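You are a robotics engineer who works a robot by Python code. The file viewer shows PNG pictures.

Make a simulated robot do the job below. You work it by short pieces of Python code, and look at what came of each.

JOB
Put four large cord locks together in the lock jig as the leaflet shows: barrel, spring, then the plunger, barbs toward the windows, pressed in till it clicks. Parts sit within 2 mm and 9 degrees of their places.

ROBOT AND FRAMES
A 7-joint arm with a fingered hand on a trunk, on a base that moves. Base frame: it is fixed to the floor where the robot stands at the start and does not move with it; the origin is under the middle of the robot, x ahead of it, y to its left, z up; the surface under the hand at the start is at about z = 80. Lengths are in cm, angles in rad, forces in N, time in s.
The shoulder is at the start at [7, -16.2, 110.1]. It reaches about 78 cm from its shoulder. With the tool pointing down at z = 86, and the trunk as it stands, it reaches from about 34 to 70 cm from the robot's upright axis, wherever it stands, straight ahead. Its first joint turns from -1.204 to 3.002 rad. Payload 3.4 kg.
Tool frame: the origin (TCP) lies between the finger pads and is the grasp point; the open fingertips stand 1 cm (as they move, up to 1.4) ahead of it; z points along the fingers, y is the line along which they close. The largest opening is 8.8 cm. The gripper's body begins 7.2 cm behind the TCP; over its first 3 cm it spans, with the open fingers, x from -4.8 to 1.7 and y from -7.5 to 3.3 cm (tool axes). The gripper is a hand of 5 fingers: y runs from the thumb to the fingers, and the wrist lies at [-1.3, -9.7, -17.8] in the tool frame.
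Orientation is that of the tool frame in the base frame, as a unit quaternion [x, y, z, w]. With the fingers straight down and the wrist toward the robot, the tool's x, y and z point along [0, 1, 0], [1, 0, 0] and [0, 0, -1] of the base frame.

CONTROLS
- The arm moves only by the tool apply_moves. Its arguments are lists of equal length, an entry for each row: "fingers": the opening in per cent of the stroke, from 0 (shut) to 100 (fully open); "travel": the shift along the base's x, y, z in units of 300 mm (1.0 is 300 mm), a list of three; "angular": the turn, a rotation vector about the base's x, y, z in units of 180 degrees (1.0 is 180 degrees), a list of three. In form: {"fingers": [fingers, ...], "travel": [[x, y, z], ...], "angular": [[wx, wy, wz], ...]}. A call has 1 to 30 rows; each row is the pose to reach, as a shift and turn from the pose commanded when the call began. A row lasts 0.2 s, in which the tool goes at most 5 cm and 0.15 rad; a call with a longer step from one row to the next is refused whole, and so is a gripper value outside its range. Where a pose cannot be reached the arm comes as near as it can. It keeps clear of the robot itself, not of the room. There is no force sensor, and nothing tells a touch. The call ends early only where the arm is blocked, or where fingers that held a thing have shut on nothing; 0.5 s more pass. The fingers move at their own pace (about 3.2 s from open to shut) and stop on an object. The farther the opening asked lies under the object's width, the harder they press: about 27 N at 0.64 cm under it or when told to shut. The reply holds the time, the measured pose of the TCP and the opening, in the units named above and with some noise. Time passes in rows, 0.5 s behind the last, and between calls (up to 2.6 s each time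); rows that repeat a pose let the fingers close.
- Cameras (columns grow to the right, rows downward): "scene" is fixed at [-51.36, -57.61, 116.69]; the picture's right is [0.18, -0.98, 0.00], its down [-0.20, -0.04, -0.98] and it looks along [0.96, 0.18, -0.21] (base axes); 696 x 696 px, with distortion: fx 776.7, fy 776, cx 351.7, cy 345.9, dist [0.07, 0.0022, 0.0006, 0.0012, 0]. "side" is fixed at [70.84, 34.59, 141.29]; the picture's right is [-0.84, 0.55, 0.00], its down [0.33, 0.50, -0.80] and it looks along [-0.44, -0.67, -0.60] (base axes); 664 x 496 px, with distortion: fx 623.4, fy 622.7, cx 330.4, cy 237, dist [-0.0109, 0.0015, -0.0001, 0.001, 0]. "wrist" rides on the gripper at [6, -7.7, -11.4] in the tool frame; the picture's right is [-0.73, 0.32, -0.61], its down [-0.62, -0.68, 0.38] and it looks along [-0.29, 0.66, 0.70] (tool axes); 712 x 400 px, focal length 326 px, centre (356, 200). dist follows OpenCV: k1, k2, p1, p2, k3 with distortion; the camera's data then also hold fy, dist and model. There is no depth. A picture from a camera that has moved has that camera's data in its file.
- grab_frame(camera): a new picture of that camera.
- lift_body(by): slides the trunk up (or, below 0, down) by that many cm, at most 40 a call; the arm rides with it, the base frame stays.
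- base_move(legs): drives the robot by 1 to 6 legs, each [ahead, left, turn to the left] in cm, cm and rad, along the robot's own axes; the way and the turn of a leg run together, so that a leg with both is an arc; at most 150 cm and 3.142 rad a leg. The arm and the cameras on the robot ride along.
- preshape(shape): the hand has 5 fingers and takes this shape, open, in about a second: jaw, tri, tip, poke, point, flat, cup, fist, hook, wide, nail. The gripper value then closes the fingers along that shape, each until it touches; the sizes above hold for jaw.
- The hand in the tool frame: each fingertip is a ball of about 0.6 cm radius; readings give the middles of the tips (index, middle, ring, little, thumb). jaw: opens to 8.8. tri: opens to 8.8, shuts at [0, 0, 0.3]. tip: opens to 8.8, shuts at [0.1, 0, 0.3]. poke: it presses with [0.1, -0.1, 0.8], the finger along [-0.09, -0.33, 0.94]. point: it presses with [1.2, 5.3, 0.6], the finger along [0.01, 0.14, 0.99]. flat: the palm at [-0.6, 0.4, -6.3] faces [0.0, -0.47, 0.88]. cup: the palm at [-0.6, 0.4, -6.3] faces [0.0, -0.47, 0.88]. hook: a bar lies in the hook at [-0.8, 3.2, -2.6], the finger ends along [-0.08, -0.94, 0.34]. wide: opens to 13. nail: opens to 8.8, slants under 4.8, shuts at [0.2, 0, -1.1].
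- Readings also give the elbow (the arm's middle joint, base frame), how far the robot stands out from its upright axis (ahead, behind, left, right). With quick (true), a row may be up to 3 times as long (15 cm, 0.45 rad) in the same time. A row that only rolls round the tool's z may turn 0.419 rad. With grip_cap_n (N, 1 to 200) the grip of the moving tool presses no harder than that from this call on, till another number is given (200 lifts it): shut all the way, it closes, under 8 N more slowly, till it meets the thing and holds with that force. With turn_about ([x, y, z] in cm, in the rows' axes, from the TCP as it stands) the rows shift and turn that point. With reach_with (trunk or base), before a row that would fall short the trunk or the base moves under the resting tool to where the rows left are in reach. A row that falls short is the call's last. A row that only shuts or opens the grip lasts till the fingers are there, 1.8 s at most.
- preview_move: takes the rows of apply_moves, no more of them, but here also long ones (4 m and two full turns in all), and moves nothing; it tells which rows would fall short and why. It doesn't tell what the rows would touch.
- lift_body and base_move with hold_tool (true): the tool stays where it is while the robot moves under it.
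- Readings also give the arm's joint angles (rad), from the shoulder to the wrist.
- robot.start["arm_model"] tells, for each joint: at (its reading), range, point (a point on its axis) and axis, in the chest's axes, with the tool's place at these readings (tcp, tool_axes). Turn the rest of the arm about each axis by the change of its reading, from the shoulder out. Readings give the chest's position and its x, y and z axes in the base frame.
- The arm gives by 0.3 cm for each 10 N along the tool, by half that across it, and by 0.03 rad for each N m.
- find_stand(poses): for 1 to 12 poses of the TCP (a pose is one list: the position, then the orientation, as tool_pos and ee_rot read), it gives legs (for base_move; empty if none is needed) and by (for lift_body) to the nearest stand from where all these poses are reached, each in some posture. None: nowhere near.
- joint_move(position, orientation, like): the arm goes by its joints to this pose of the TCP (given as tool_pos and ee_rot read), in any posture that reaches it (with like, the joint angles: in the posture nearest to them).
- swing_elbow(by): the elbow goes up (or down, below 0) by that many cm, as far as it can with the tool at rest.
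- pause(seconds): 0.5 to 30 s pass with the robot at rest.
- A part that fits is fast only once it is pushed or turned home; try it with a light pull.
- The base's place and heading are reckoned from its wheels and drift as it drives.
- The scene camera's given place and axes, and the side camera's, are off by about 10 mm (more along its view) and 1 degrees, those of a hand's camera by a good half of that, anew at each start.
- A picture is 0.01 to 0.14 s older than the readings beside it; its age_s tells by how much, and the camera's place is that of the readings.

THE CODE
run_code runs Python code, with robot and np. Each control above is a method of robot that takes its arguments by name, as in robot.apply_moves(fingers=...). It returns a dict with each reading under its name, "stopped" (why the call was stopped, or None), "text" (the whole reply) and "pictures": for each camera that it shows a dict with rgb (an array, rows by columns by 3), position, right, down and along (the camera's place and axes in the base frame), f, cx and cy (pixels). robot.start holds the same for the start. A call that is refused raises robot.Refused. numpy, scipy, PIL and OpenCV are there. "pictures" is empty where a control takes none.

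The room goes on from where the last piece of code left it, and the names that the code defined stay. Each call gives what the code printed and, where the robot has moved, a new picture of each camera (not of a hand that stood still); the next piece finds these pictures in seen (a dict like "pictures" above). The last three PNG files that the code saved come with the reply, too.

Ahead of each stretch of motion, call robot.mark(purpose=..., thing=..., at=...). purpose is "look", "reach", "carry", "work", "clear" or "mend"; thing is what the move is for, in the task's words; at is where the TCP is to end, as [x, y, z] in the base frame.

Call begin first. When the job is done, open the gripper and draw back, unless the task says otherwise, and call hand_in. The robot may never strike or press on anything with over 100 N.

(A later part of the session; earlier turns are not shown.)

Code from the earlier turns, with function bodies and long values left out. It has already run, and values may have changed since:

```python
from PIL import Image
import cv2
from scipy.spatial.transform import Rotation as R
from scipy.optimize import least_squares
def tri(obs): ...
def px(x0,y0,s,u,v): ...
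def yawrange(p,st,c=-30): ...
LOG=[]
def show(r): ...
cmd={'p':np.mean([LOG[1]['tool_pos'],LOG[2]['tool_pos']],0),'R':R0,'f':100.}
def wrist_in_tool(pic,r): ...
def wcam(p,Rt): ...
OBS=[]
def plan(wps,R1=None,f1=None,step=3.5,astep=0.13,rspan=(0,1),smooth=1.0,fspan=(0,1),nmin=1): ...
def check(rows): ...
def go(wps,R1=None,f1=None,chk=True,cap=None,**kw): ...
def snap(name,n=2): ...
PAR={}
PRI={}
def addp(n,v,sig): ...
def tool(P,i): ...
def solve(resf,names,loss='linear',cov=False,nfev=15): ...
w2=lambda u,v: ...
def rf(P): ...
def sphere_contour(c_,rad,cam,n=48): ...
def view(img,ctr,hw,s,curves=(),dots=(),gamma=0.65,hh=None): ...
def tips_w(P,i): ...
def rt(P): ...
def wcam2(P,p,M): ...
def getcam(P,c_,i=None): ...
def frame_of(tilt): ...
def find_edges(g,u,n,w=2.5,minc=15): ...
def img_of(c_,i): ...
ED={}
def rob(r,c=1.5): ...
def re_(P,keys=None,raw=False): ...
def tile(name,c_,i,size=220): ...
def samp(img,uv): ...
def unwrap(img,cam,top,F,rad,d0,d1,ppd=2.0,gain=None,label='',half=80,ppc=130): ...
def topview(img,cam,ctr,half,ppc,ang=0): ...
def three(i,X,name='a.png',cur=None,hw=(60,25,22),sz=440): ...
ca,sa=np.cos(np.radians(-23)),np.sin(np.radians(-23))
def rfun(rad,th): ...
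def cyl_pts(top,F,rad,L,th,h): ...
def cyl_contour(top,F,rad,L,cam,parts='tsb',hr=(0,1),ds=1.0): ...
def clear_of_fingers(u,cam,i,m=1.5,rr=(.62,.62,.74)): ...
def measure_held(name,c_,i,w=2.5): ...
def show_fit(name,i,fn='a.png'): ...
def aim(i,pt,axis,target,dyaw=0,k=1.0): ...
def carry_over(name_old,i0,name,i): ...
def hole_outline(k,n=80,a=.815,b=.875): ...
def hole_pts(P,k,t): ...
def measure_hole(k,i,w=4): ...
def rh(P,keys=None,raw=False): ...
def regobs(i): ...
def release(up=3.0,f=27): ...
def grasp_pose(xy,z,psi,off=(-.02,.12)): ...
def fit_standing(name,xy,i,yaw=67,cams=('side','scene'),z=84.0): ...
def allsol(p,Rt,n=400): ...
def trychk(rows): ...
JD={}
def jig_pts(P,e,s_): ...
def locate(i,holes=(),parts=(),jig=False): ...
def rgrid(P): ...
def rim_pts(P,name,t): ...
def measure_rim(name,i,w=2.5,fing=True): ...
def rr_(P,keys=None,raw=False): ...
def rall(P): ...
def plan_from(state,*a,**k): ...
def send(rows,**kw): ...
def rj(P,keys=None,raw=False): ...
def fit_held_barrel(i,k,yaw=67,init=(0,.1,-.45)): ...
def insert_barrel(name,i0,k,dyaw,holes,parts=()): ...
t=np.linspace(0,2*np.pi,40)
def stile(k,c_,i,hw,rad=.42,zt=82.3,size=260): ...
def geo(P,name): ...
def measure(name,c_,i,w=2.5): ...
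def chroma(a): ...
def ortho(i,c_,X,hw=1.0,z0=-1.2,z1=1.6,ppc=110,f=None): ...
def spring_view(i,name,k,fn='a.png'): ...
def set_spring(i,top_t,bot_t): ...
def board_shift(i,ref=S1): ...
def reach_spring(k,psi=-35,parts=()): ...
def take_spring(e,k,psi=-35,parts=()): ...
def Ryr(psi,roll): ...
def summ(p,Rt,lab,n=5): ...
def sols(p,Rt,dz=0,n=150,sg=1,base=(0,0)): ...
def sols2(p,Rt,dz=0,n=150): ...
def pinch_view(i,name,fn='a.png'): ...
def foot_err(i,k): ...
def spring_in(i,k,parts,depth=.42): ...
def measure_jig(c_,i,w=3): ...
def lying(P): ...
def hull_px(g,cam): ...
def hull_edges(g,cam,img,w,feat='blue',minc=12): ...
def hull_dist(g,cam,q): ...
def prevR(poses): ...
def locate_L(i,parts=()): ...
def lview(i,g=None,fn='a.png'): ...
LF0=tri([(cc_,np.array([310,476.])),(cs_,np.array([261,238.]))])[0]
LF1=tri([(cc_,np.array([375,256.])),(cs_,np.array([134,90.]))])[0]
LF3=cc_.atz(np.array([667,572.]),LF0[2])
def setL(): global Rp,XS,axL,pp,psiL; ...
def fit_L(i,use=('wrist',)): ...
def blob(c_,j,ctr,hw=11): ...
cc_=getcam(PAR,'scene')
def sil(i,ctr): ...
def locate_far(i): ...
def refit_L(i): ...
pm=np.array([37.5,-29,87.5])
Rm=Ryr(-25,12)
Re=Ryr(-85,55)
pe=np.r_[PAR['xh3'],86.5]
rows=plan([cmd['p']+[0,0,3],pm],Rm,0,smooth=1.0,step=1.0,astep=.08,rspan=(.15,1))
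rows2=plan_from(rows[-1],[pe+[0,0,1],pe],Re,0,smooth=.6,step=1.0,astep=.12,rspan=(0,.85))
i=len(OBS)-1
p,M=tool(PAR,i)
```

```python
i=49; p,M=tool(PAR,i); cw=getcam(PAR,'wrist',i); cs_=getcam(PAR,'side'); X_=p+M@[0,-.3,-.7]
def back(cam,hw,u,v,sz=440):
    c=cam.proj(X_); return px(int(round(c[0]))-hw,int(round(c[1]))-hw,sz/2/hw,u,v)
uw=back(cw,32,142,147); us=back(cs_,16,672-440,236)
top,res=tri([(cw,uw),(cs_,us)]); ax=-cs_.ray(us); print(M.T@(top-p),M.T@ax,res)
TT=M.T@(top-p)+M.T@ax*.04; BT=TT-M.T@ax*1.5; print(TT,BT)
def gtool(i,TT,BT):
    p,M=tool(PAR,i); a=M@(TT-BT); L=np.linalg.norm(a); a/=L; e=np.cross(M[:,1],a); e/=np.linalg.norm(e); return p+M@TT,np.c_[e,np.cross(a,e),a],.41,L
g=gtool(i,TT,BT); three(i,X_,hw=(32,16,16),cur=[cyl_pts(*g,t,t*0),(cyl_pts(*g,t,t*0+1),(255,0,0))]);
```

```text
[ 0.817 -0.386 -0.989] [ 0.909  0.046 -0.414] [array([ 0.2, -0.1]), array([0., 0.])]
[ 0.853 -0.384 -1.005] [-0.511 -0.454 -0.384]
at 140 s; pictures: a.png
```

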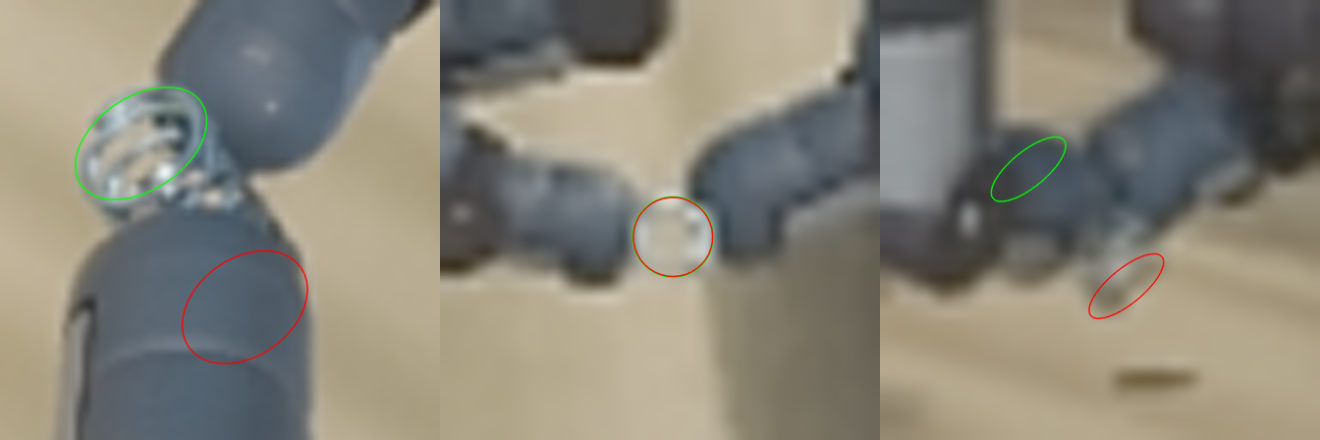

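```python
BT=TT-(TT-BT)/1.5*1.44
at=(TT-BT)/1.44
def upright(psi,resid=3):
    R_=Ryr(psi,65.5); a=R_.apply(at); R_=R.from_rotvec(np.cross(a,[0,0,1.]))*R_; return R_*R.from_rotvec([0,-np.radians(resid),0])
mouth3=np.r_[(PAR['xBJ3'][:2]+PAR['xh3'])/2+[.01,0],84.1]
CO=np.array([0,.1,-.05])
for psi in (-95,-90,-85):
    Re=upright(psi); pe=mouth3+[0,0,1.5]-Re.apply(BT)-CO
    rows=plan([pe+[0,0,1.6],pe],Re,0,smooth=.6,step=.9,astep=.09,rspan=(0,.85))
    a=trychk(rows+[(pe-[0,0,d],Re,0) for d in (.5,1,1.5,2)]); print(psi,len(rows),a,sols(pe-[0,0,1.8],Re,-8,sg=-1))
    if a=='ok' and sols(pe-[0,0,1.8],Re,-8,sg=-1)[0]>.15: break
r=send(rows); print(r['elbow'])
snap('L over BJ3',3); i=len(OBS)-1; regobs(i); PRI[f'o{i}'][1][:3]=.1; locate(i,(),('BJ4','BJ2'),True)
def hview(i,fn='a.png',hw=(36,14,16)):
    g=gtool(i,TT,BT); foot=g[0]-g[1][:,2]*g[3]; print('foot-mouth',foot-mouth3,'axis',g[1][:,2])
    three(i,(foot+mouth3)/2+[0,0,.3],fn,hw=hw,cur=[cyl_pts(*g,t,t*0),(cyl_pts(*g,t,t*0+1),(255,255,0)),(rim_pts(PAR,'BJ3',t),(255,0,0))]); return foot-mouth3
e=hview(i)
```

```text
-95 18 ok (0.3, array([ 0.95,  2.  , -2.06,  2.22, -0.64, -1.12, -2.55]), array([  1., -23., 113.]))
t 144.3 stop None cmd [ 29.866 -30.181  85.887] err [-0.156  0.161  0.013] rot [0.002 0.    0.002] gap 0.21 tips [[0.33, 0.35, -1.03], [-0.66, -0.31, -4.49], [0.21, -1.2, -1.25]] q [ 0.38  2.   -1.67  2.27 -0.62 -1.25 -2.34]
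[6.94, -23.04, 117.38]
50 L over BJ3 tcp from cam - cmd [0.109 0.11  0.014] [-0.001  0.002  0.001]
located 50 fit-cmd [-0.057  0.171 -0.027] [0.    0.001 0.001] res [0.2, 0.07, 0.06]
foot-mouth [-0.058  0.071  1.524] axis [ 0.053 -0.005  0.999]
at 144 s; pictures: scene, wrist, side, a.png
```

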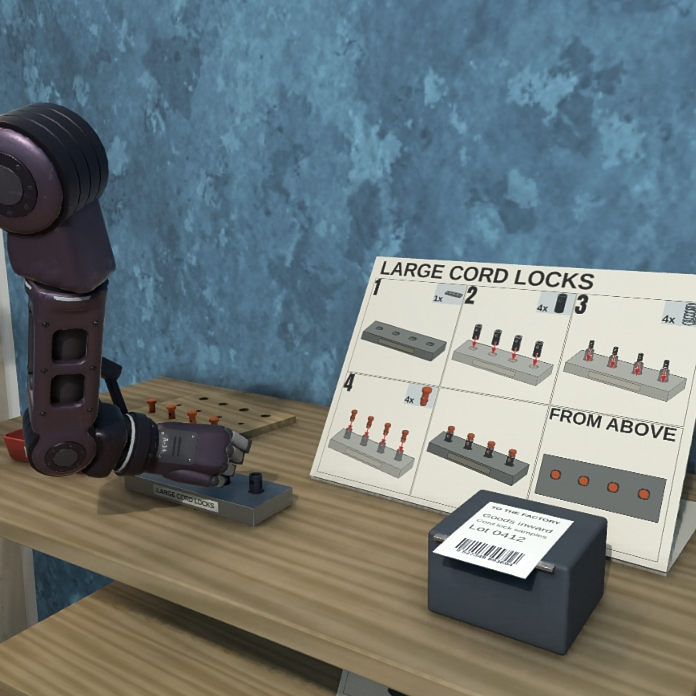

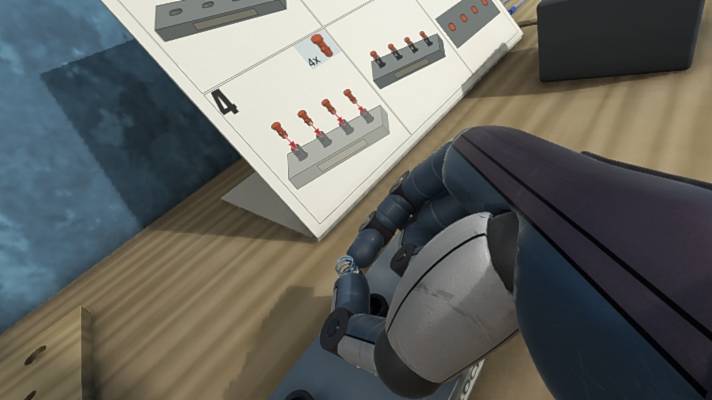

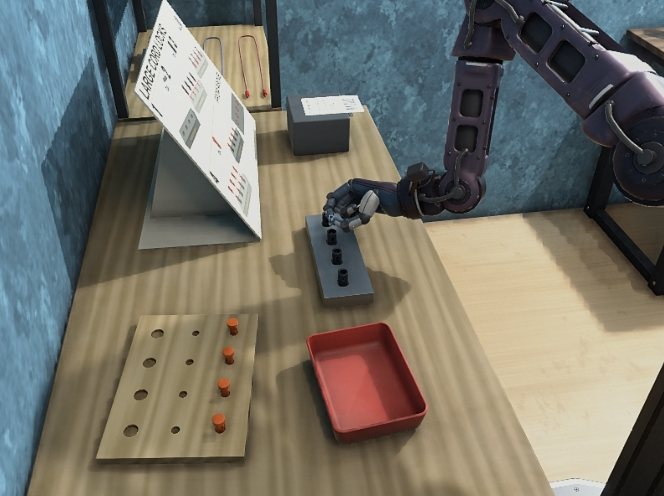

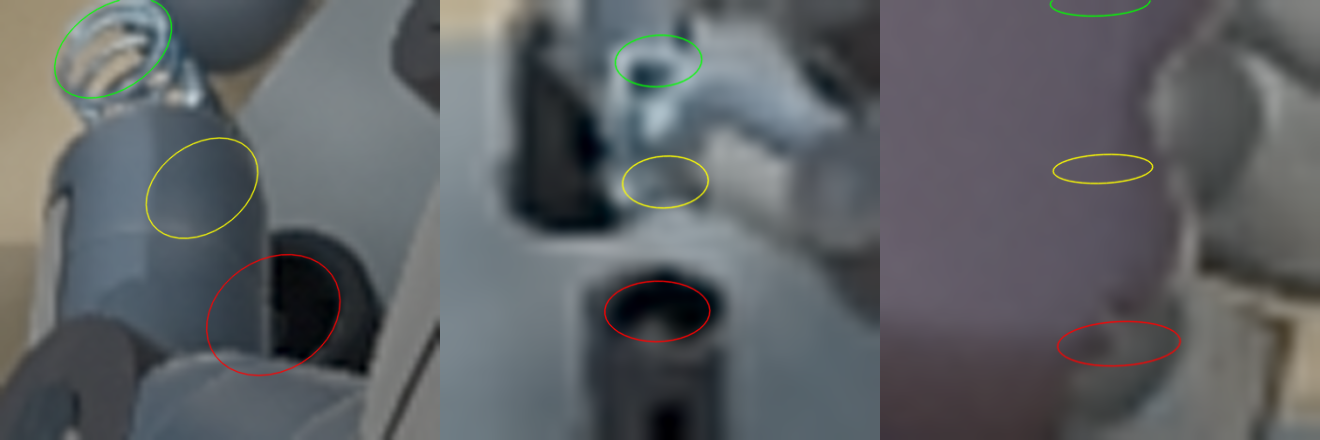

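```python
p,M=tool(PAR,50); print('tips',(p+np.array(OBS[50]['r']['fingertips'])@M.T).round(2))
nrm=np.array([ca,sa]); print('front edge offset',(PAR['xjA']-PAR['xh3'])@nrm)
d=cc_.ray(np.array([224.,484.5]))
for s_ in (84,85,86,87): X_=cc_.pos+d*s_; print(X_,(X_[:2]-PAR['xh3'])@nrm,M.T@(X_-p))
pz=cmd['p']+[.02,-.05,0]
r=send([(pz-[0,0,d],cmd['R'],0) for d in (.4,.8,1.1,1.3)])
snap('L mouth',3); i=len(OBS)-1; regobs(i); locate(i,(),('BJ2',),True); e=hview(i)
```

```text
tips [[ 29.02 -30.26  86.64]
 [ 25.57 -29.26  87.34]
 [ 24.31 -29.03  86.38]
 [ 23.37 -28.87  85.8 ]
 [ 28.91 -28.69  86.57]]
front edge offset -3.761275701827762
[ 21.469 -32.385  85.195] -6.140807236437629 [-4.465  3.049 -6.813]
[ 22.345 -32.078  84.823] -5.454114980902313 [-4.387  2.651 -5.899]
[ 23.221 -31.771  84.451] -4.767422725367008 [-4.309  2.254 -4.984]
[ 24.097 -31.465  84.08 ] -4.080730469831691 [-4.231  1.856 -4.07 ]
t 146.3 stop None cmd [ 29.886 -30.231  84.587] err [0.124 0.301 0.133] rot [0.003 0.001 0.   ] gap 0.21 tips [[0.33, 0.35, -1.03], [-0.66, -0.31, -4.49], [0.21, -1.2, -1.25]] q [ 0.38  1.95 -1.68  2.24 -0.62 -1.27 -2.35]
51 L mouth tcp from cam - cmd [0.198 0.26  0.033] [ 0.002  0.003 -0.001]
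located 51 fit-cmd [0.071 0.237 0.025] [ 0.002  0.002 -0.   ] res [0.23, 0.32]
foot-mouth [0.091 0.088 0.277] axis [ 0.054 -0.007  0.999]
at 146 s; pictures: scene, wrist, side, a.png
```

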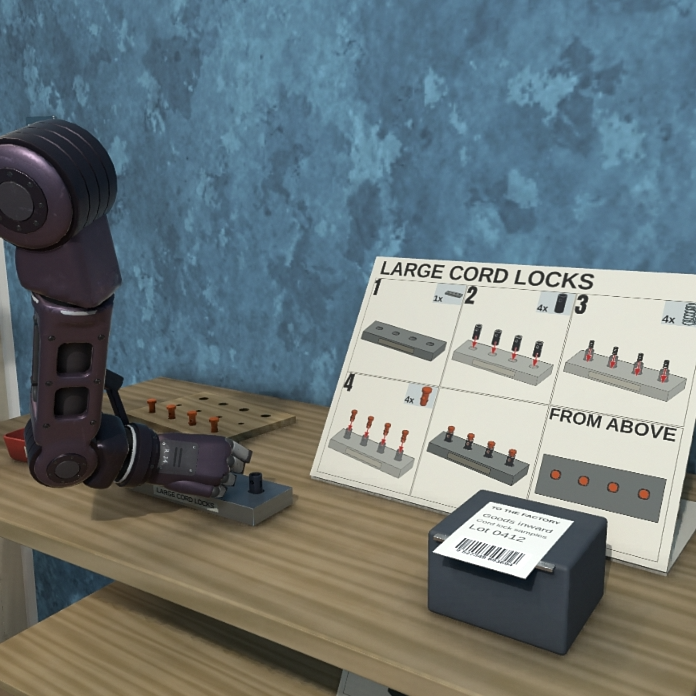

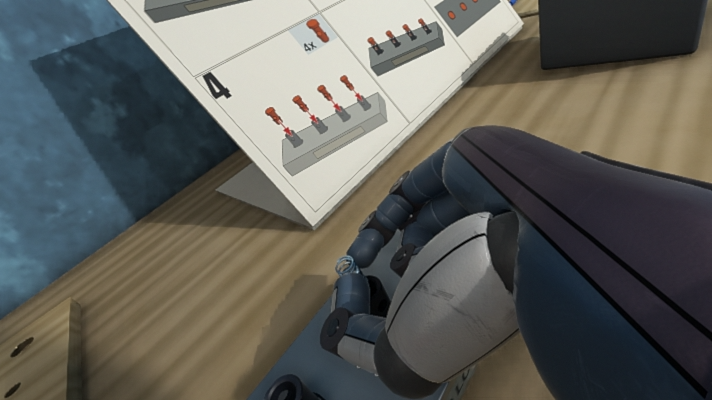

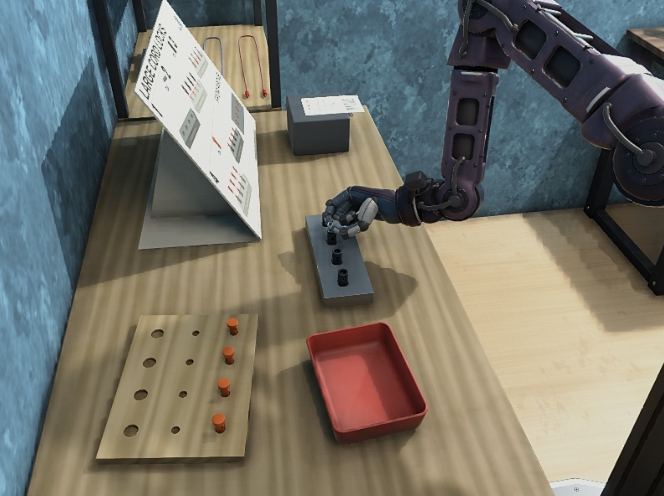

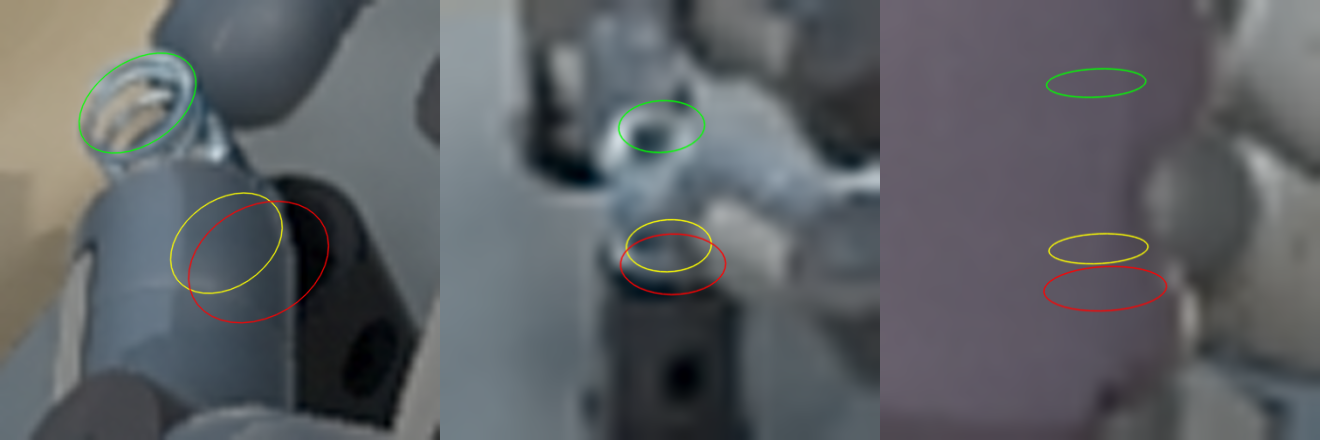

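```python
CO=np.array([.1,.15,-.15])
r=send([(cmd['p']+[-.14,-.01,-.07],cmd['R'],0)])
snap('L mouth2',4); i=len(OBS)-1; regobs(i); locate(i,(),('BJ2',),True); e=hview(i,'b.png')
g=gtool(i,TT,BT); cam=getcam(PAR,'side'); c=cam.proj(mouth3+[0,0,.5])
a=np.array(Image.open('b.png'))[:,:880]; import os; os.remove('b.png')
Image.fromarray(np.hstack([a,cv2.resize(view(img_of('side',i),c,14,16),(440,440))])).save('a.png')
```

```text
t 146.7 stop None cmd [ 29.746 -30.241  84.517] err [0.214 0.281 0.023] rot [0.003 0.001 0.   ] gap 0.21 tips [[0.33, 0.35, -1.03], [-0.66, -0.31, -4.49], [0.21, -1.2, -1.25]] q [ 0.38  1.95 -1.68  2.24 -0.63 -1.27 -2.34]
52 L mouth2 tcp from cam - cmd [ 0.278  0.422 -0.037] [-0.001  0.003  0.002]
located 52 fit-cmd [0.219 0.232 0.004] [0.001 0.002 0.001] res [0.22, 0.33]
foot-mouth [0.098 0.072 0.185] axis [ 0.054 -0.005  0.999]
at 147 s; pictures: scene, wrist, side, a.png
```

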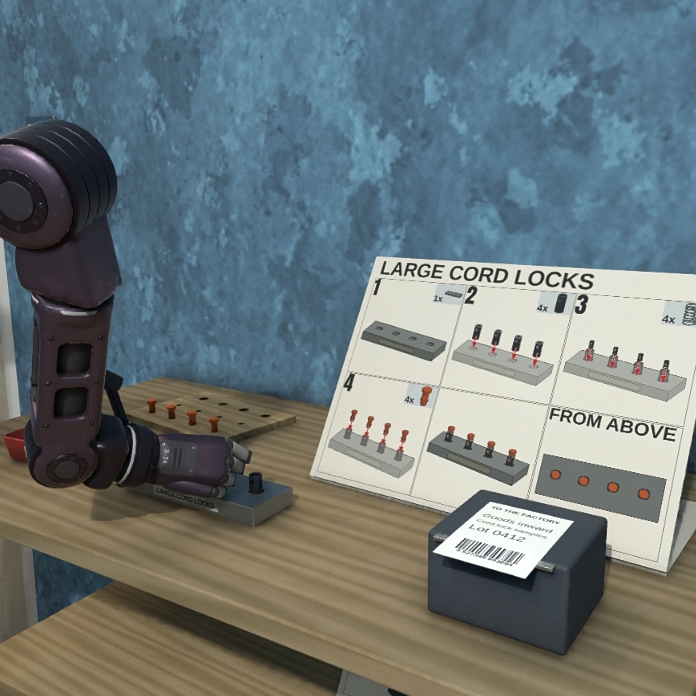

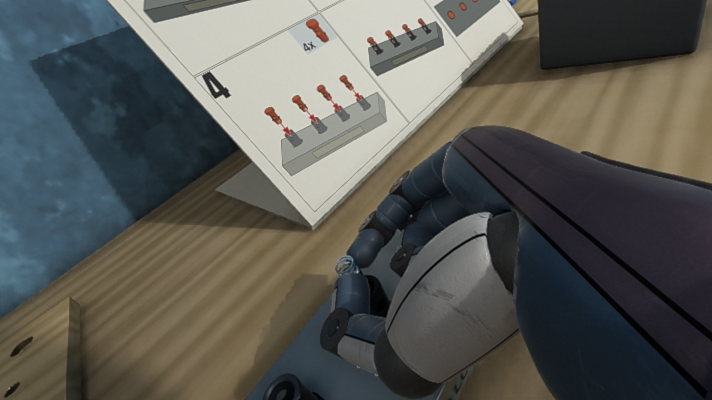

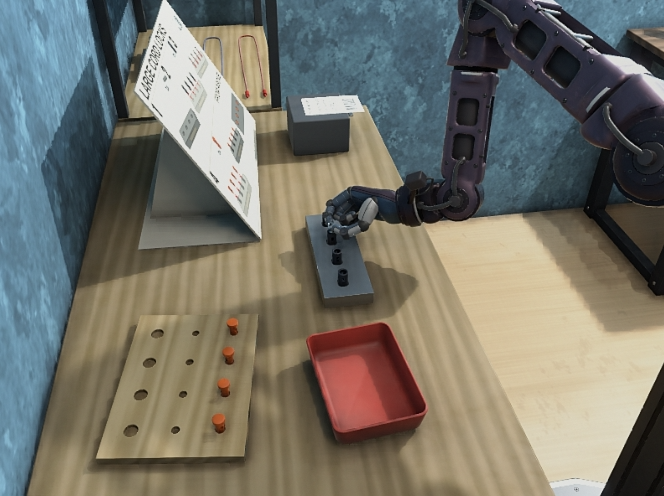

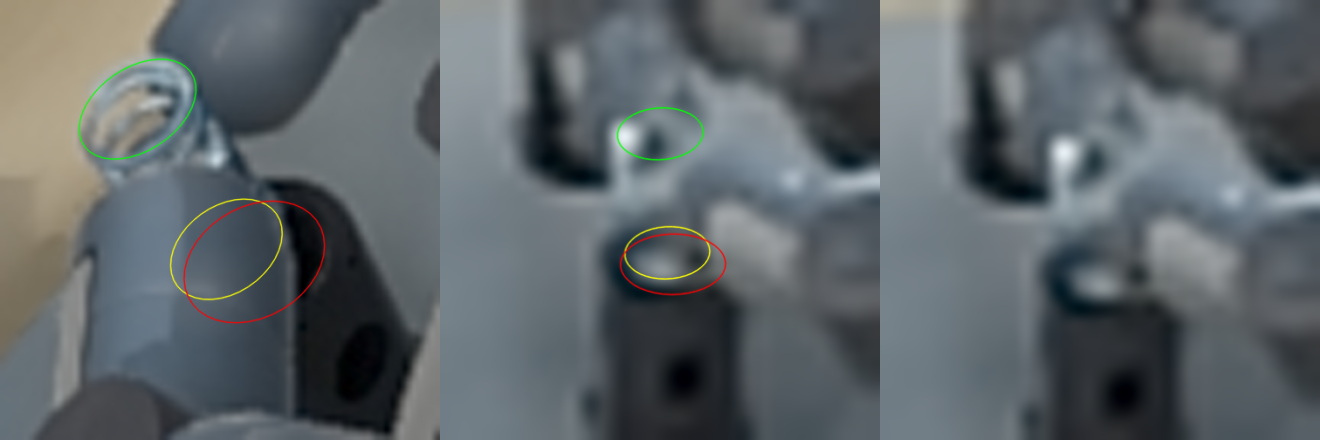

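```python
r=send([(cmd['p']+[-.12,-.03,-.04],cmd['R'],0)])
def hcheck(nm_):
    snap(nm_,3); i=len(OBS)-1; regobs(i); locate(i,(),('BJ2',),True); e=hview(i,'b.png')
    cam=getcam(PAR,'side'); c=cam.proj(mouth3+[0,0,.5]); a=np.array(Image.open('b.png'))[:,:880]; os.remove('b.png')
    Image.fromarray(np.hstack([a,cv2.resize(view(img_of('side',i),c,14,16),(440,440))])).save('a.png'); return e
e=hcheck('L mouth3')
```

```text
t 147.4 stop None cmd [ 29.626 -30.271  84.477] err [0.054 0.181 0.013] rot [0.003 0.001 0.   ] gap 0.21 tips [[0.33, 0.35, -1.03], [-0.66, -0.31, -4.49], [0.21, -1.2, -1.25]] q [ 0.38  1.95 -1.69  2.24 -0.64 -1.27 -2.33]
53 L mouth3 tcp from cam - cmd [0.088 0.167 0.026] [0.    0.005 0.001]
located 53 fit-cmd [ 0.085  0.156 -0.021] [0.001 0.003 0.001] res [0.28, 0.38]
foot-mouth [-0.156 -0.034  0.12 ] axis [ 0.055 -0.006  0.998]
at 147 s; pictures: scene, wrist, side, a.png
```

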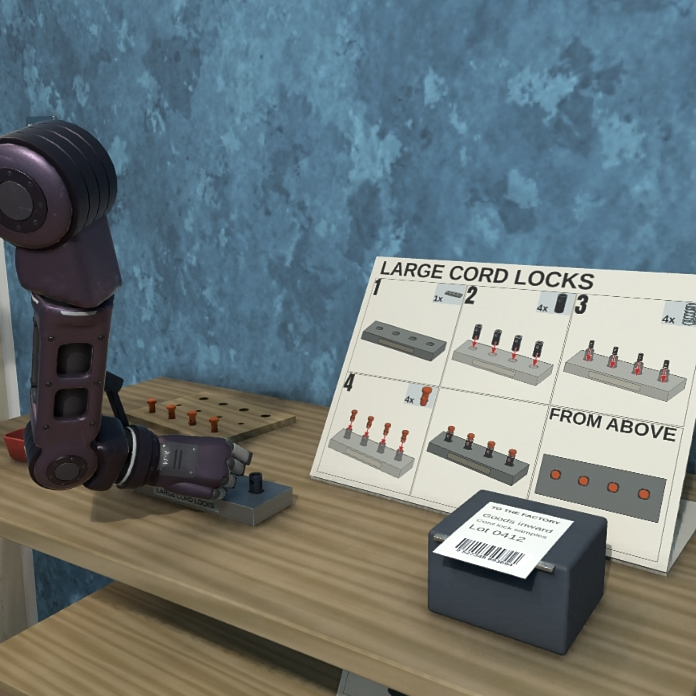

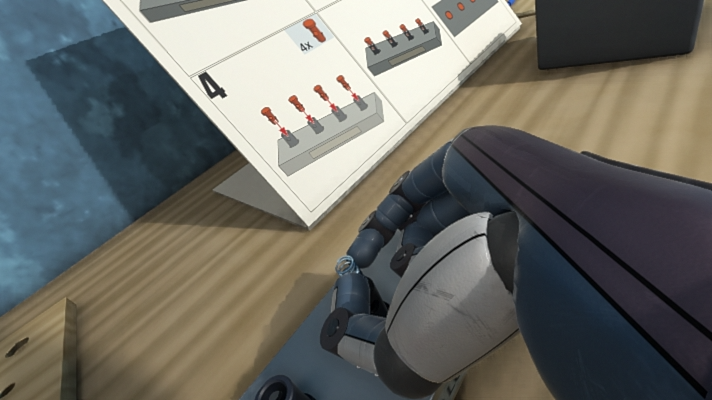

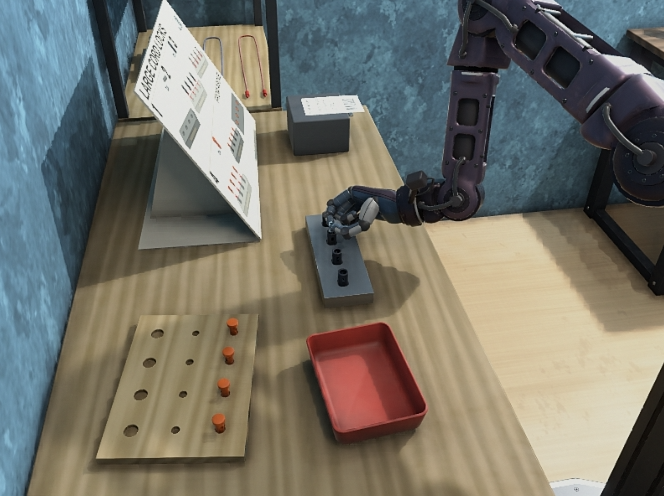

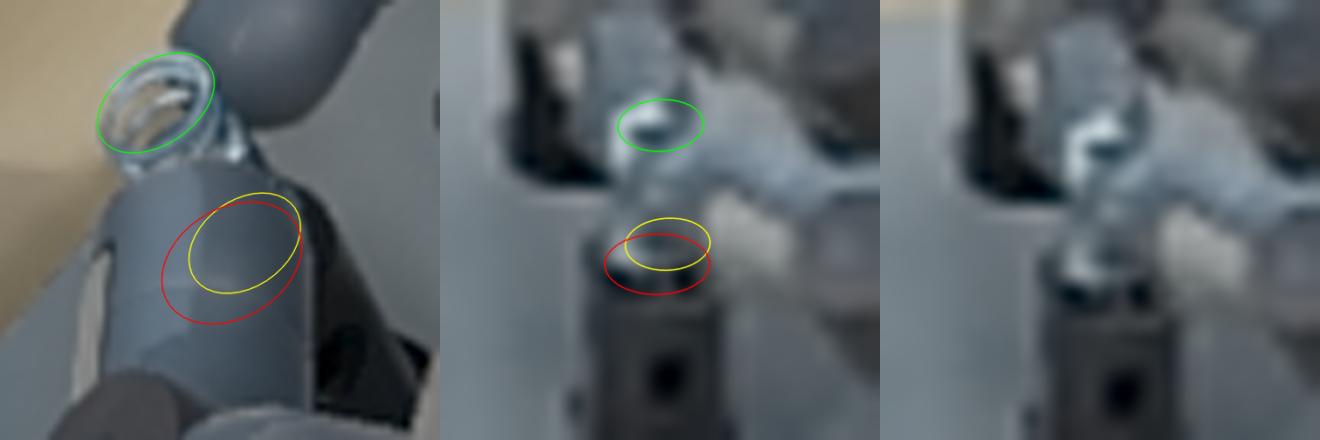

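```python
eu=(LF3-LF0)/np.linalg.norm(LF3-LF0); ev=(LF1-LF0); ev-=eu*(ev@eu); ev/=np.linalg.norm(ev)
def leaf_patch(c_,j,X,half=1.3,ppc=25):
    g=np.arange(-half,half+1e-6,1/ppc); A,B=np.meshgrid(g,-g); return samp(img_of(c_,j),getcam(PAR,c_,j).proj(X+A[...,None]*eu+B[...,None]*ev))
VW=[('wrist',53),('wrist',21),('wrist',24),('wrist',6),('wrist',8),('scene',None)]
T=[np.clip(leaf_patch(*v,LF0+7*eu+7*ev,8.5,13),0,255).astype(np.uint8) for v in VW]
Image.fromarray(np.hstack(T)).save('a.png')
```

```text
at 147 s; pictures: a.png
```

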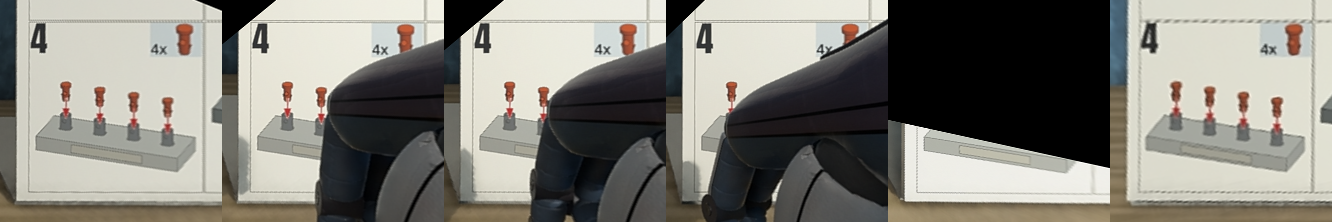

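```python
def leafX(u,v): return LF0+(7+(u-110.5)/13)*eu+(7-(v-110.5)/13)*ev
LM={'four':(leafX(38,38),[21,22,24,4,5,6,31,34]),'pl':(leafX(66,92),[21,22,24]),'corner':(leafX(30,189),[21,22,24,8,9,10,4]),'x4':(leafX(158,46),[21,24]),'lab':(leafX(135,158),[8,9])}
def match(X,c_,j,half):
    a=leaf_patch('wrist',53,X,half).mean(2).astype(np.float32); b=leaf_patch(c_,j,X,half+.4).mean(2).astype(np.float32)
    cc,W=cv2.findTransformECC(a,b,np.array([[1,0,10],[0,1,10]],np.float32),cv2.MOTION_TRANSLATION,(3,100,1e-6),None,3)
    return getcam(PAR,c_,j).proj(X+(W[0,2]-10)/25*eu-(W[1,2]-10)/25*ev),cc
LX={}
for k,(X_,js) in LM.items():
    hf=.7 if k in('corner','x4') else 1.1; ob=[]
    for c_,j in [('wrist',j) for j in js]+[('scene',None)]:
        try:
            u,cc=match(X_,c_,j,hf)
            if cc>.8: ob.append((getcam(PAR,c_,j),u,1 if c_=='wrist' else 1.5))
        except cv2.error: pass
    s_=least_squares(lambda X:np.concatenate([(c.proj(X)-u)*w for c,u,w in ob]),X_); LX[k]=(s_.x,X_,hf); print(k,len(ob),s_.x-X_,np.std(s_.fun).round(2),np.sqrt(np.diag(np.linalg.inv(s_.jac.T@s_.jac)))*.4)
def locate_leaf(i):
    U={k:match(v[1],'wrist',i,v[2])[0] for k,v in LX.items()} if i!=53 else U53
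    for it in range(2):
        measure('BJ2','wrist',i,3); measure_jig('wrist',i,3); jk=[k for k in JD if k[1:]==('wrist',i)]
        f=lambda P:np.concatenate([(getcam(P,'wrist',i).proj(LX[k][0])-u)/.4 for k,u in U.items()])
        solve(lambda P:np.r_[f(P),re_(P,[('BJ2','wrist',i)])*.4,rj(P,jk)*.7 if jk else []],[f'o{i}'],nfev=8)
    g=gtool(i,TT,BT); e=g[0]-g[1][:,2]*g[3]-mouth3; print(i,'fit-cmd',tool(PAR,i)[0]-OBS[i]['cmd']['p'],'res',(f(PAR)*.4).round(1),'foot-mouth',e); return e
U53={k:getcam(PAR,'wrist',53).proj(v[1]) for k,v in LX.items()}
REFP={k:leaf_patch('wrist',53,v[1],v[2]).mean(2).astype(np.float32) for k,v in LX.items()}
def match(X,c_,j,half):
    a=[REFP[k] for k,v in LX.items() if v[1] is X][0]; b=leaf_patch(c_,j,X,half+.4).mean(2).astype(np.float32)
    cc,W=cv2.findTransformECC(a,b,np.array([[1,0,10],[0,1,10]],np.float32),cv2.MOTION_TRANSLATION,(3,100,1e-6),None,3)
    return getcam(PAR,c_,j).proj(X+(W[0,2]-10)/25*eu-(W[1,2]-10)/25*ev),cc
for j in (50,51,52,53): e=locate_leaf(j)
T=[]
for j in (50,51,52,53):
    cam=getcam(PAR,'side'); g=gtool(j,TT,BT); c=cam.proj(mouth3+[0,0,1.2 if j==50 else .6])
    T.append(view(img_of('side',j),c,11,14,[hull_px(g,cam)[1],(cam.proj(rim_pts(PAR,'BJ3',t)),(255,0,0))]))
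Image.fromarray(np.hstack(T)).save('a.png')
```

```text
four 9 [ 0.065 -0.037 -0.033] 0.17 [0.025 0.025 0.01 ]
pl 4 [ 0.032 -0.007 -0.021] 0.1 [0.03  0.029 0.02 ]
corner 5 [-0.015  0.004 -0.009] 0.18 [0.009 0.02  0.022]
x4 3 [ 0.016  0.023 -0.017] 0.16 [0.028 0.031 0.018]
lab 1 [-0.003  0.013 -0.005] 0.0 [7683281.     994793.165 2930778.939]
50 fit-cmd [-0.024  0.151 -0.081] res [-0.   0.1 -0.   0.1  0.4  0.  -0.1  0.1  0.2 -0.1] foot-mouth [-0.025  0.051  1.47 ]
51 fit-cmd [ 0.116  0.226 -0.007] res [-0.1  0.2 -0.1  0.1  0.2 -0.1 -0.2  0.  -0.  -0.1] foot-mouth [0.135 0.076 0.246]
52 fit-cmd [0.217 0.234 0.011] res [-0.1  0.1 -0.1  0.   0.3 -0.1 -0.1  0.1  0.2 -0.2] foot-mouth [0.096 0.074 0.193]
53 fit-cmd [ 0.102  0.151 -0.032] res [-0.1  0.1 -0.1  0.   0.2 -0.1 -0.1  0.   0.1 -0.1] foot-mouth [-0.139 -0.04   0.111]
at 147 s; pictures: a.png
```

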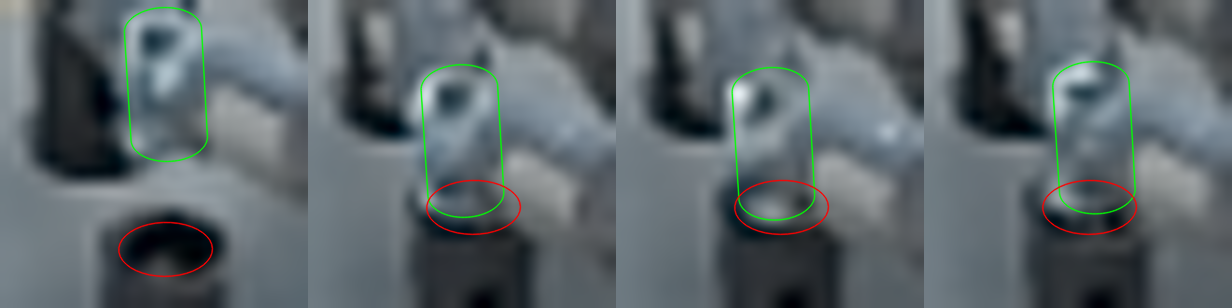

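```python
def hcheck(nm_):
    snap(nm_,3); i=len(OBS)-1; regobs(i); locate(i,(),('BJ2',),True); e=locate_leaf(i)
    cam=getcam(PAR,'side'); g=gtool(i,TT,BT); c=cam.proj(mouth3+[0,0,.4]); cw=getcam(PAR,'wrist',i)
    T=[view(img_of('wrist',i),(360,280),35,5,[cw.proj(cyl_pts(*g,t,t*0)),(cw.proj(rim_pts(PAR,'BJ3',t)),(255,0,0))])]+[cv2.resize(view(img_of('side',i),c,12,15,cu),(350,350)) for cu in ([hull_px(g,cam)[1],(cam.proj(rim_pts(PAR,'BJ3',t)),(255,0,0))],[])]
    Image.fromarray(np.hstack(T)).save('a.png'); return e
LX.pop('lab'); U53.pop('lab')
pz=cmd['p']+[.06,.03,0]
r=send([(pz-[0,0,d],cmd['R'],0) for d in (.08,.17,.26)])
e=hcheck('L in1')
```

```text
t 148.1 stop None cmd [ 29.686 -30.241  84.217] err [0.044 0.171 0.153] rot [0.003 0.001 0.   ] gap 0.21 tips [[0.33, 0.35, -1.03], [-0.66, -0.31, -4.49], [0.21, -1.2, -1.25]] q [ 0.38  1.94 -1.69  2.23 -0.63 -1.28 -2.34]
54 L in1 tcp from cam - cmd [0.165 0.176 0.033] [ 0.     0.004 -0.   ]
located 54 fit-cmd [0.094 0.164 0.019] [0.001 0.002 0.   ] res [0.23, 0.42]
54 fit-cmd [0.1   0.166 0.029] res [-0.2  0.1 -0.1  0.   0.3 -0.1 -0.2 -0.1] foot-mouth [-0.081  0.005 -0.089]
at 148 s; pictures: scene, wrist, side, a.png
```

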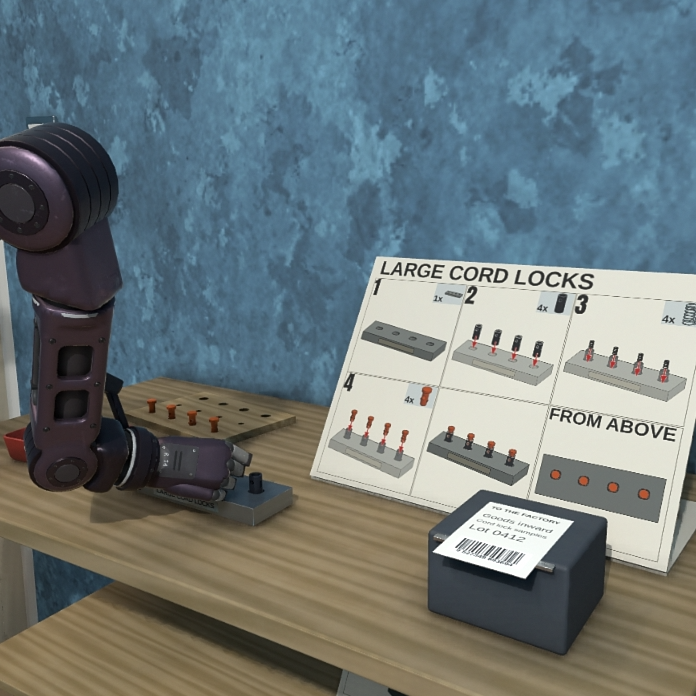

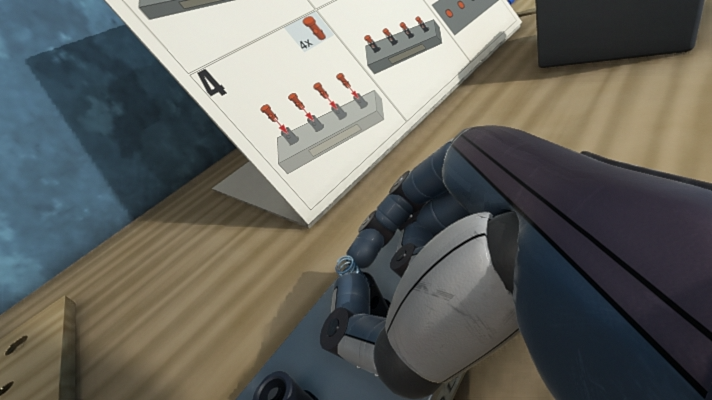

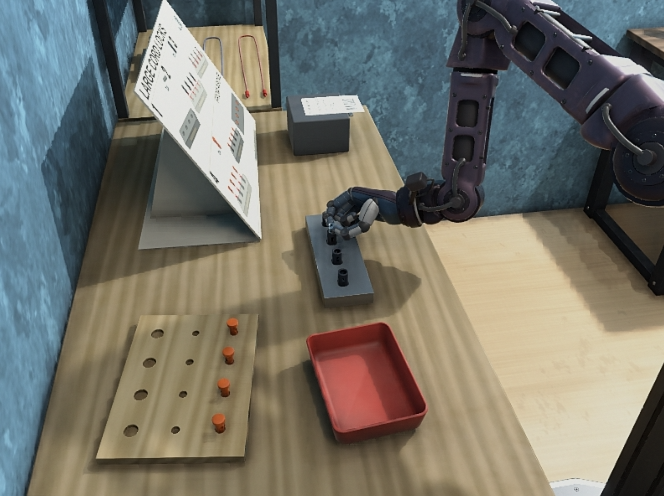

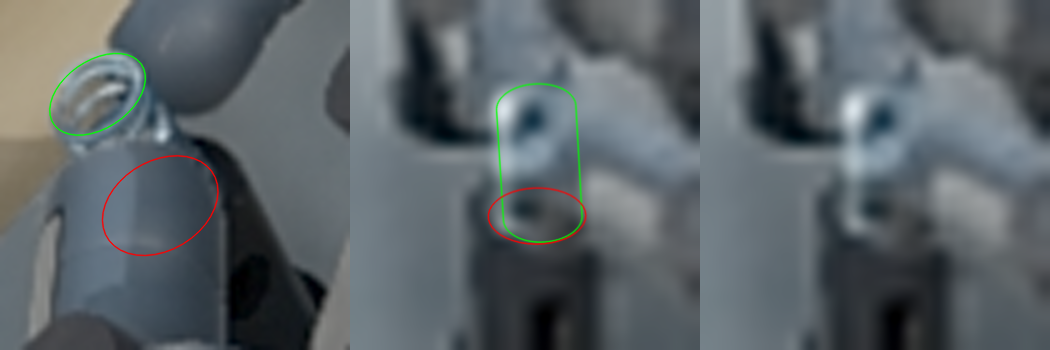

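```python
pz=cmd['p']+[.02,0,0]
r=send([(pz-[0,0,d],cmd['R'],0) for d in (.15,.3)])
e=hcheck('L in2')
```

```text
t 149.0 stop None cmd [ 29.706 -30.241  83.917] err [0.104 0.321 0.323] rot [-0.001  0.006 -0.   ] gap 0.23 tips [[0.34, 0.46, -1.16], [-0.67, -0.33, -4.7], [0.23, -1.24, -1.08]] q [ 0.37  1.94 -1.69  2.23 -0.64 -1.28 -2.34]
55 L in2 tcp from cam - cmd [0.072 0.248 0.266] [-0.005  0.007  0.003]
located 55 fit-cmd [0.068 0.169 0.136] [-0.003  0.006  0.001] res [0.23, 0.21]
55 fit-cmd [0.053 0.177 0.159] res [-0.2 -0.  -0.1 -0.   0.4  0.  -0.1 -0. ] foot-mouth [-0.109  0.016 -0.259]
at 149 s; pictures: scene, wrist, side, a.png
```

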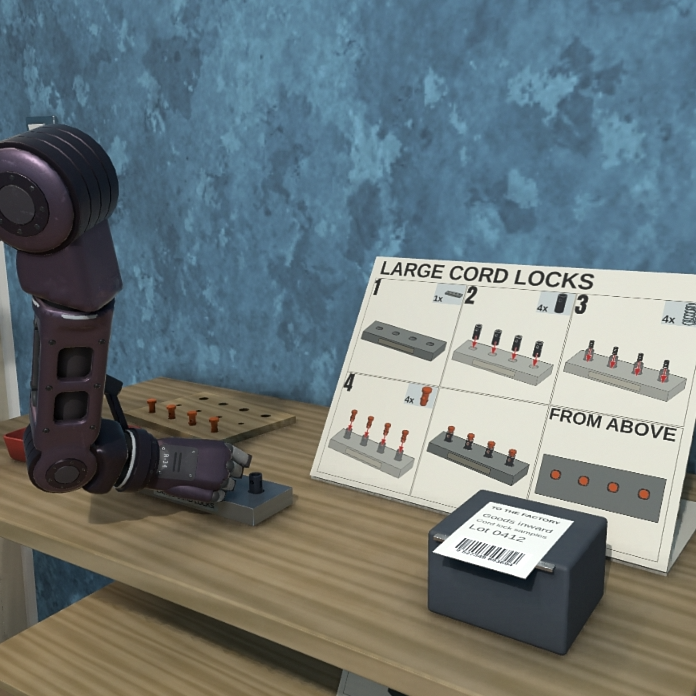

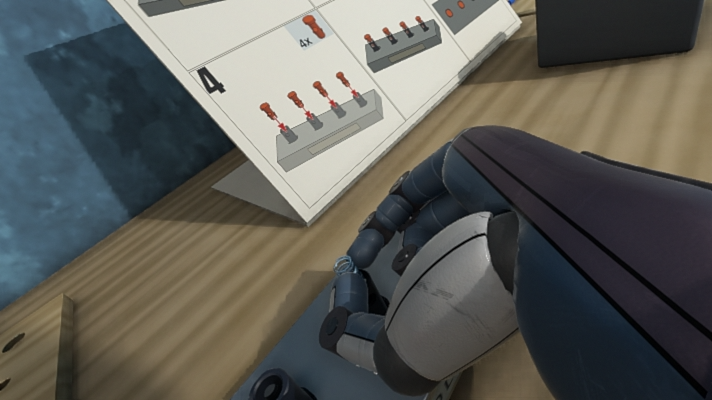

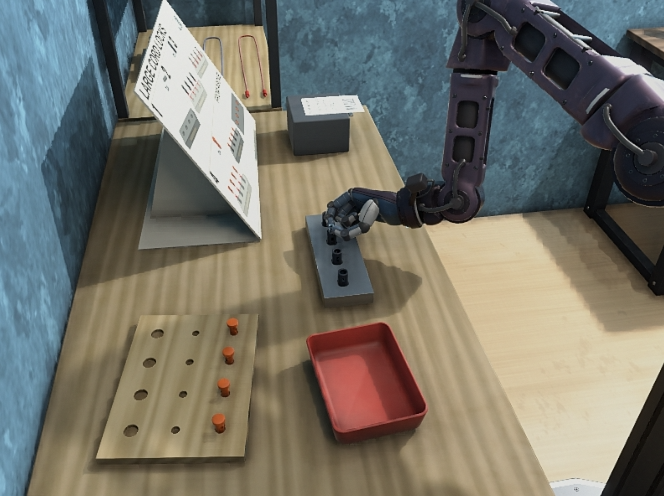

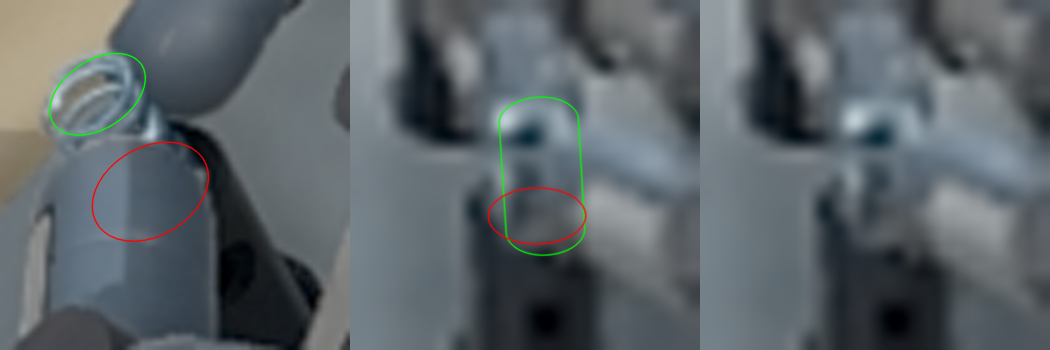

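```python
r=send(release(3,19))
snap('L released',3); i=len(OBS)-1; regobs(i)
Image.fromarray(np.hstack([view(img_of('wrist',i),(360,280),35,5,gamma=.5),cv2.resize(view(img_of('side',i),getcam(PAR,'side').proj(mouth3),14,13),(350,350))])).save('a.png')
```

```text
t 150.4 stop None cmd [ 29.706 -30.241  83.917] err [0.074 0.371 0.153] rot [-0.001  0.01  -0.   ] gap 1.82 tips [[0.22, 1.39, -0.99], [-0.83, -0.31, -3.92], [0.24, -1.44, -1.19]] q [ 0.37  1.94 -1.69  2.23 -0.63 -1.28 -2.34]
56 L released tcp from cam - cmd [0.146 0.318 0.144] [-0.     0.011 -0.002]
at 150 s; pictures: scene, wrist, side, a.png
```

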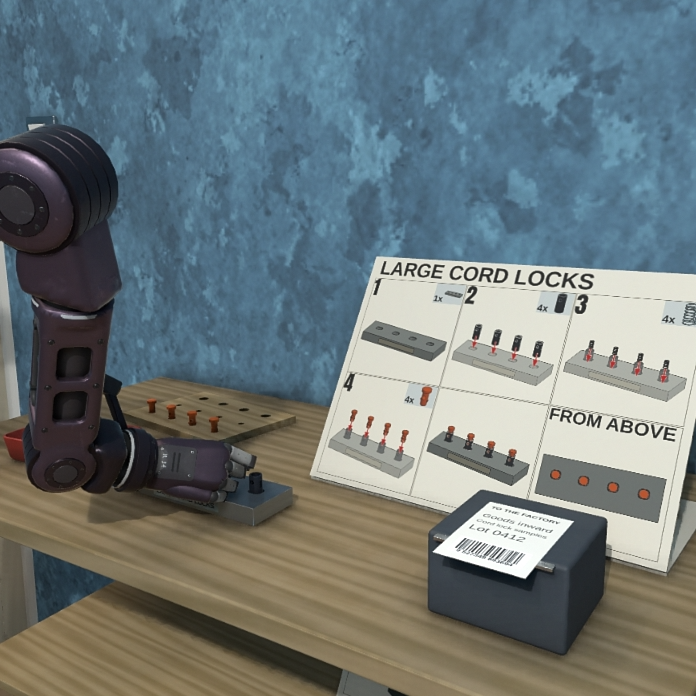

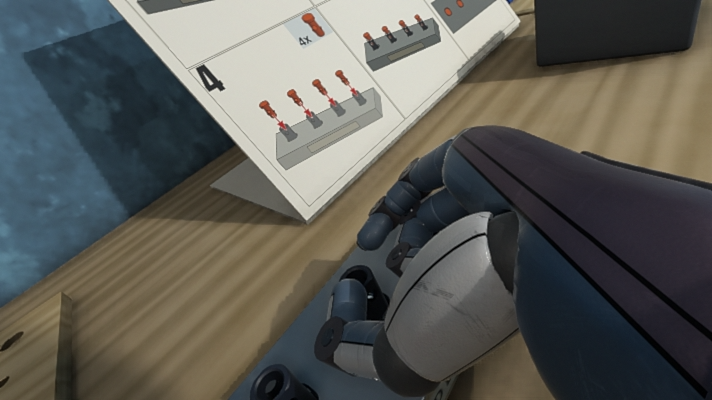

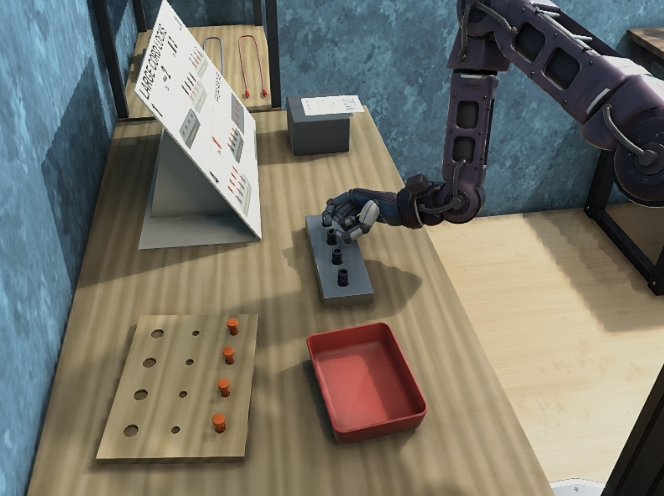

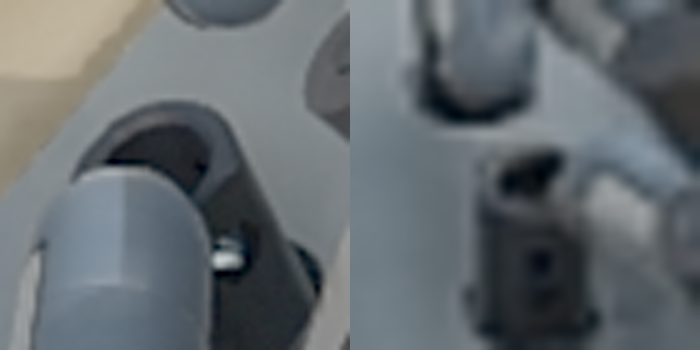

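```python
robot.mark(purpose='clear',thing='spring',at=[float(a) for a in cmd['p']+[0,0,8]])
r=robot.lift_body(by=8); cmd['p']=cmd['p']+[0,0,8]; r['cmd']=dict(cmd); LOG.append(r); print(r['stopped'],np.array(r['tool_pos'])-cmd['p'],r['joint angles'])
DROP_DA=False
def punwrap(n,c_,j,rad=.45,d0=.7,d1=2.1):
    g=geo(PAR,n); cam=getcam(PAR,c_,j)
    # centre the head in this very picture first
    key=(n,c_,j); sv=ED.get(key); x0=PAR['x'+n].copy(); v=g[0][:2]-cam.pos[:2]; v=np.array([v[1],-v[0]])/np.linalg.norm(v)
    measure(n,c_,j,3)
    s_=least_squares(lambda d:np.r_[re_({**PAR,'x'+n:x0+v*d[0]},[key]),d[0]/.1],[0.]); ED.pop(key)
    if sv is not None: ED[key]=sv
    return unwrap(img_of(c_,j),cam,g[0]+np.r_[v*s_.x[0],0],g[1],rad,d0,d1,ppd=1.6,label=f'{n} {c_} {j}',ppc=110,gain=None)[0]
VW={'P1':[('side',41),('scene',26),('wrist',42),('wrist',0),('scene',37)],'P2':[('side',41),('scene',28),('wrist',42),('wrist',49),('wrist',0)],'P3':[('side',41),('wrist',16),('wrist',42),('wrist',49),('wrist',48)],'P4':[('side',41),('wrist',26),('wrist',43),('wrist',49),('wrist',1)]}
a=np.vstack([np.hstack([punwrap(n,*v) for v in vs]) for n,vs in VW.items()])
Image.fromarray(np.clip(a*1.35,0,255).astype(np.uint8)).save('a.png')
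```

```text
None [ 0.194  0.231 -0.047] [0.393, 1.925, -1.705, 2.224, -0.637, -1.283, -2.34]
at 152 s; pictures: scene, wrist, side, a.png
```

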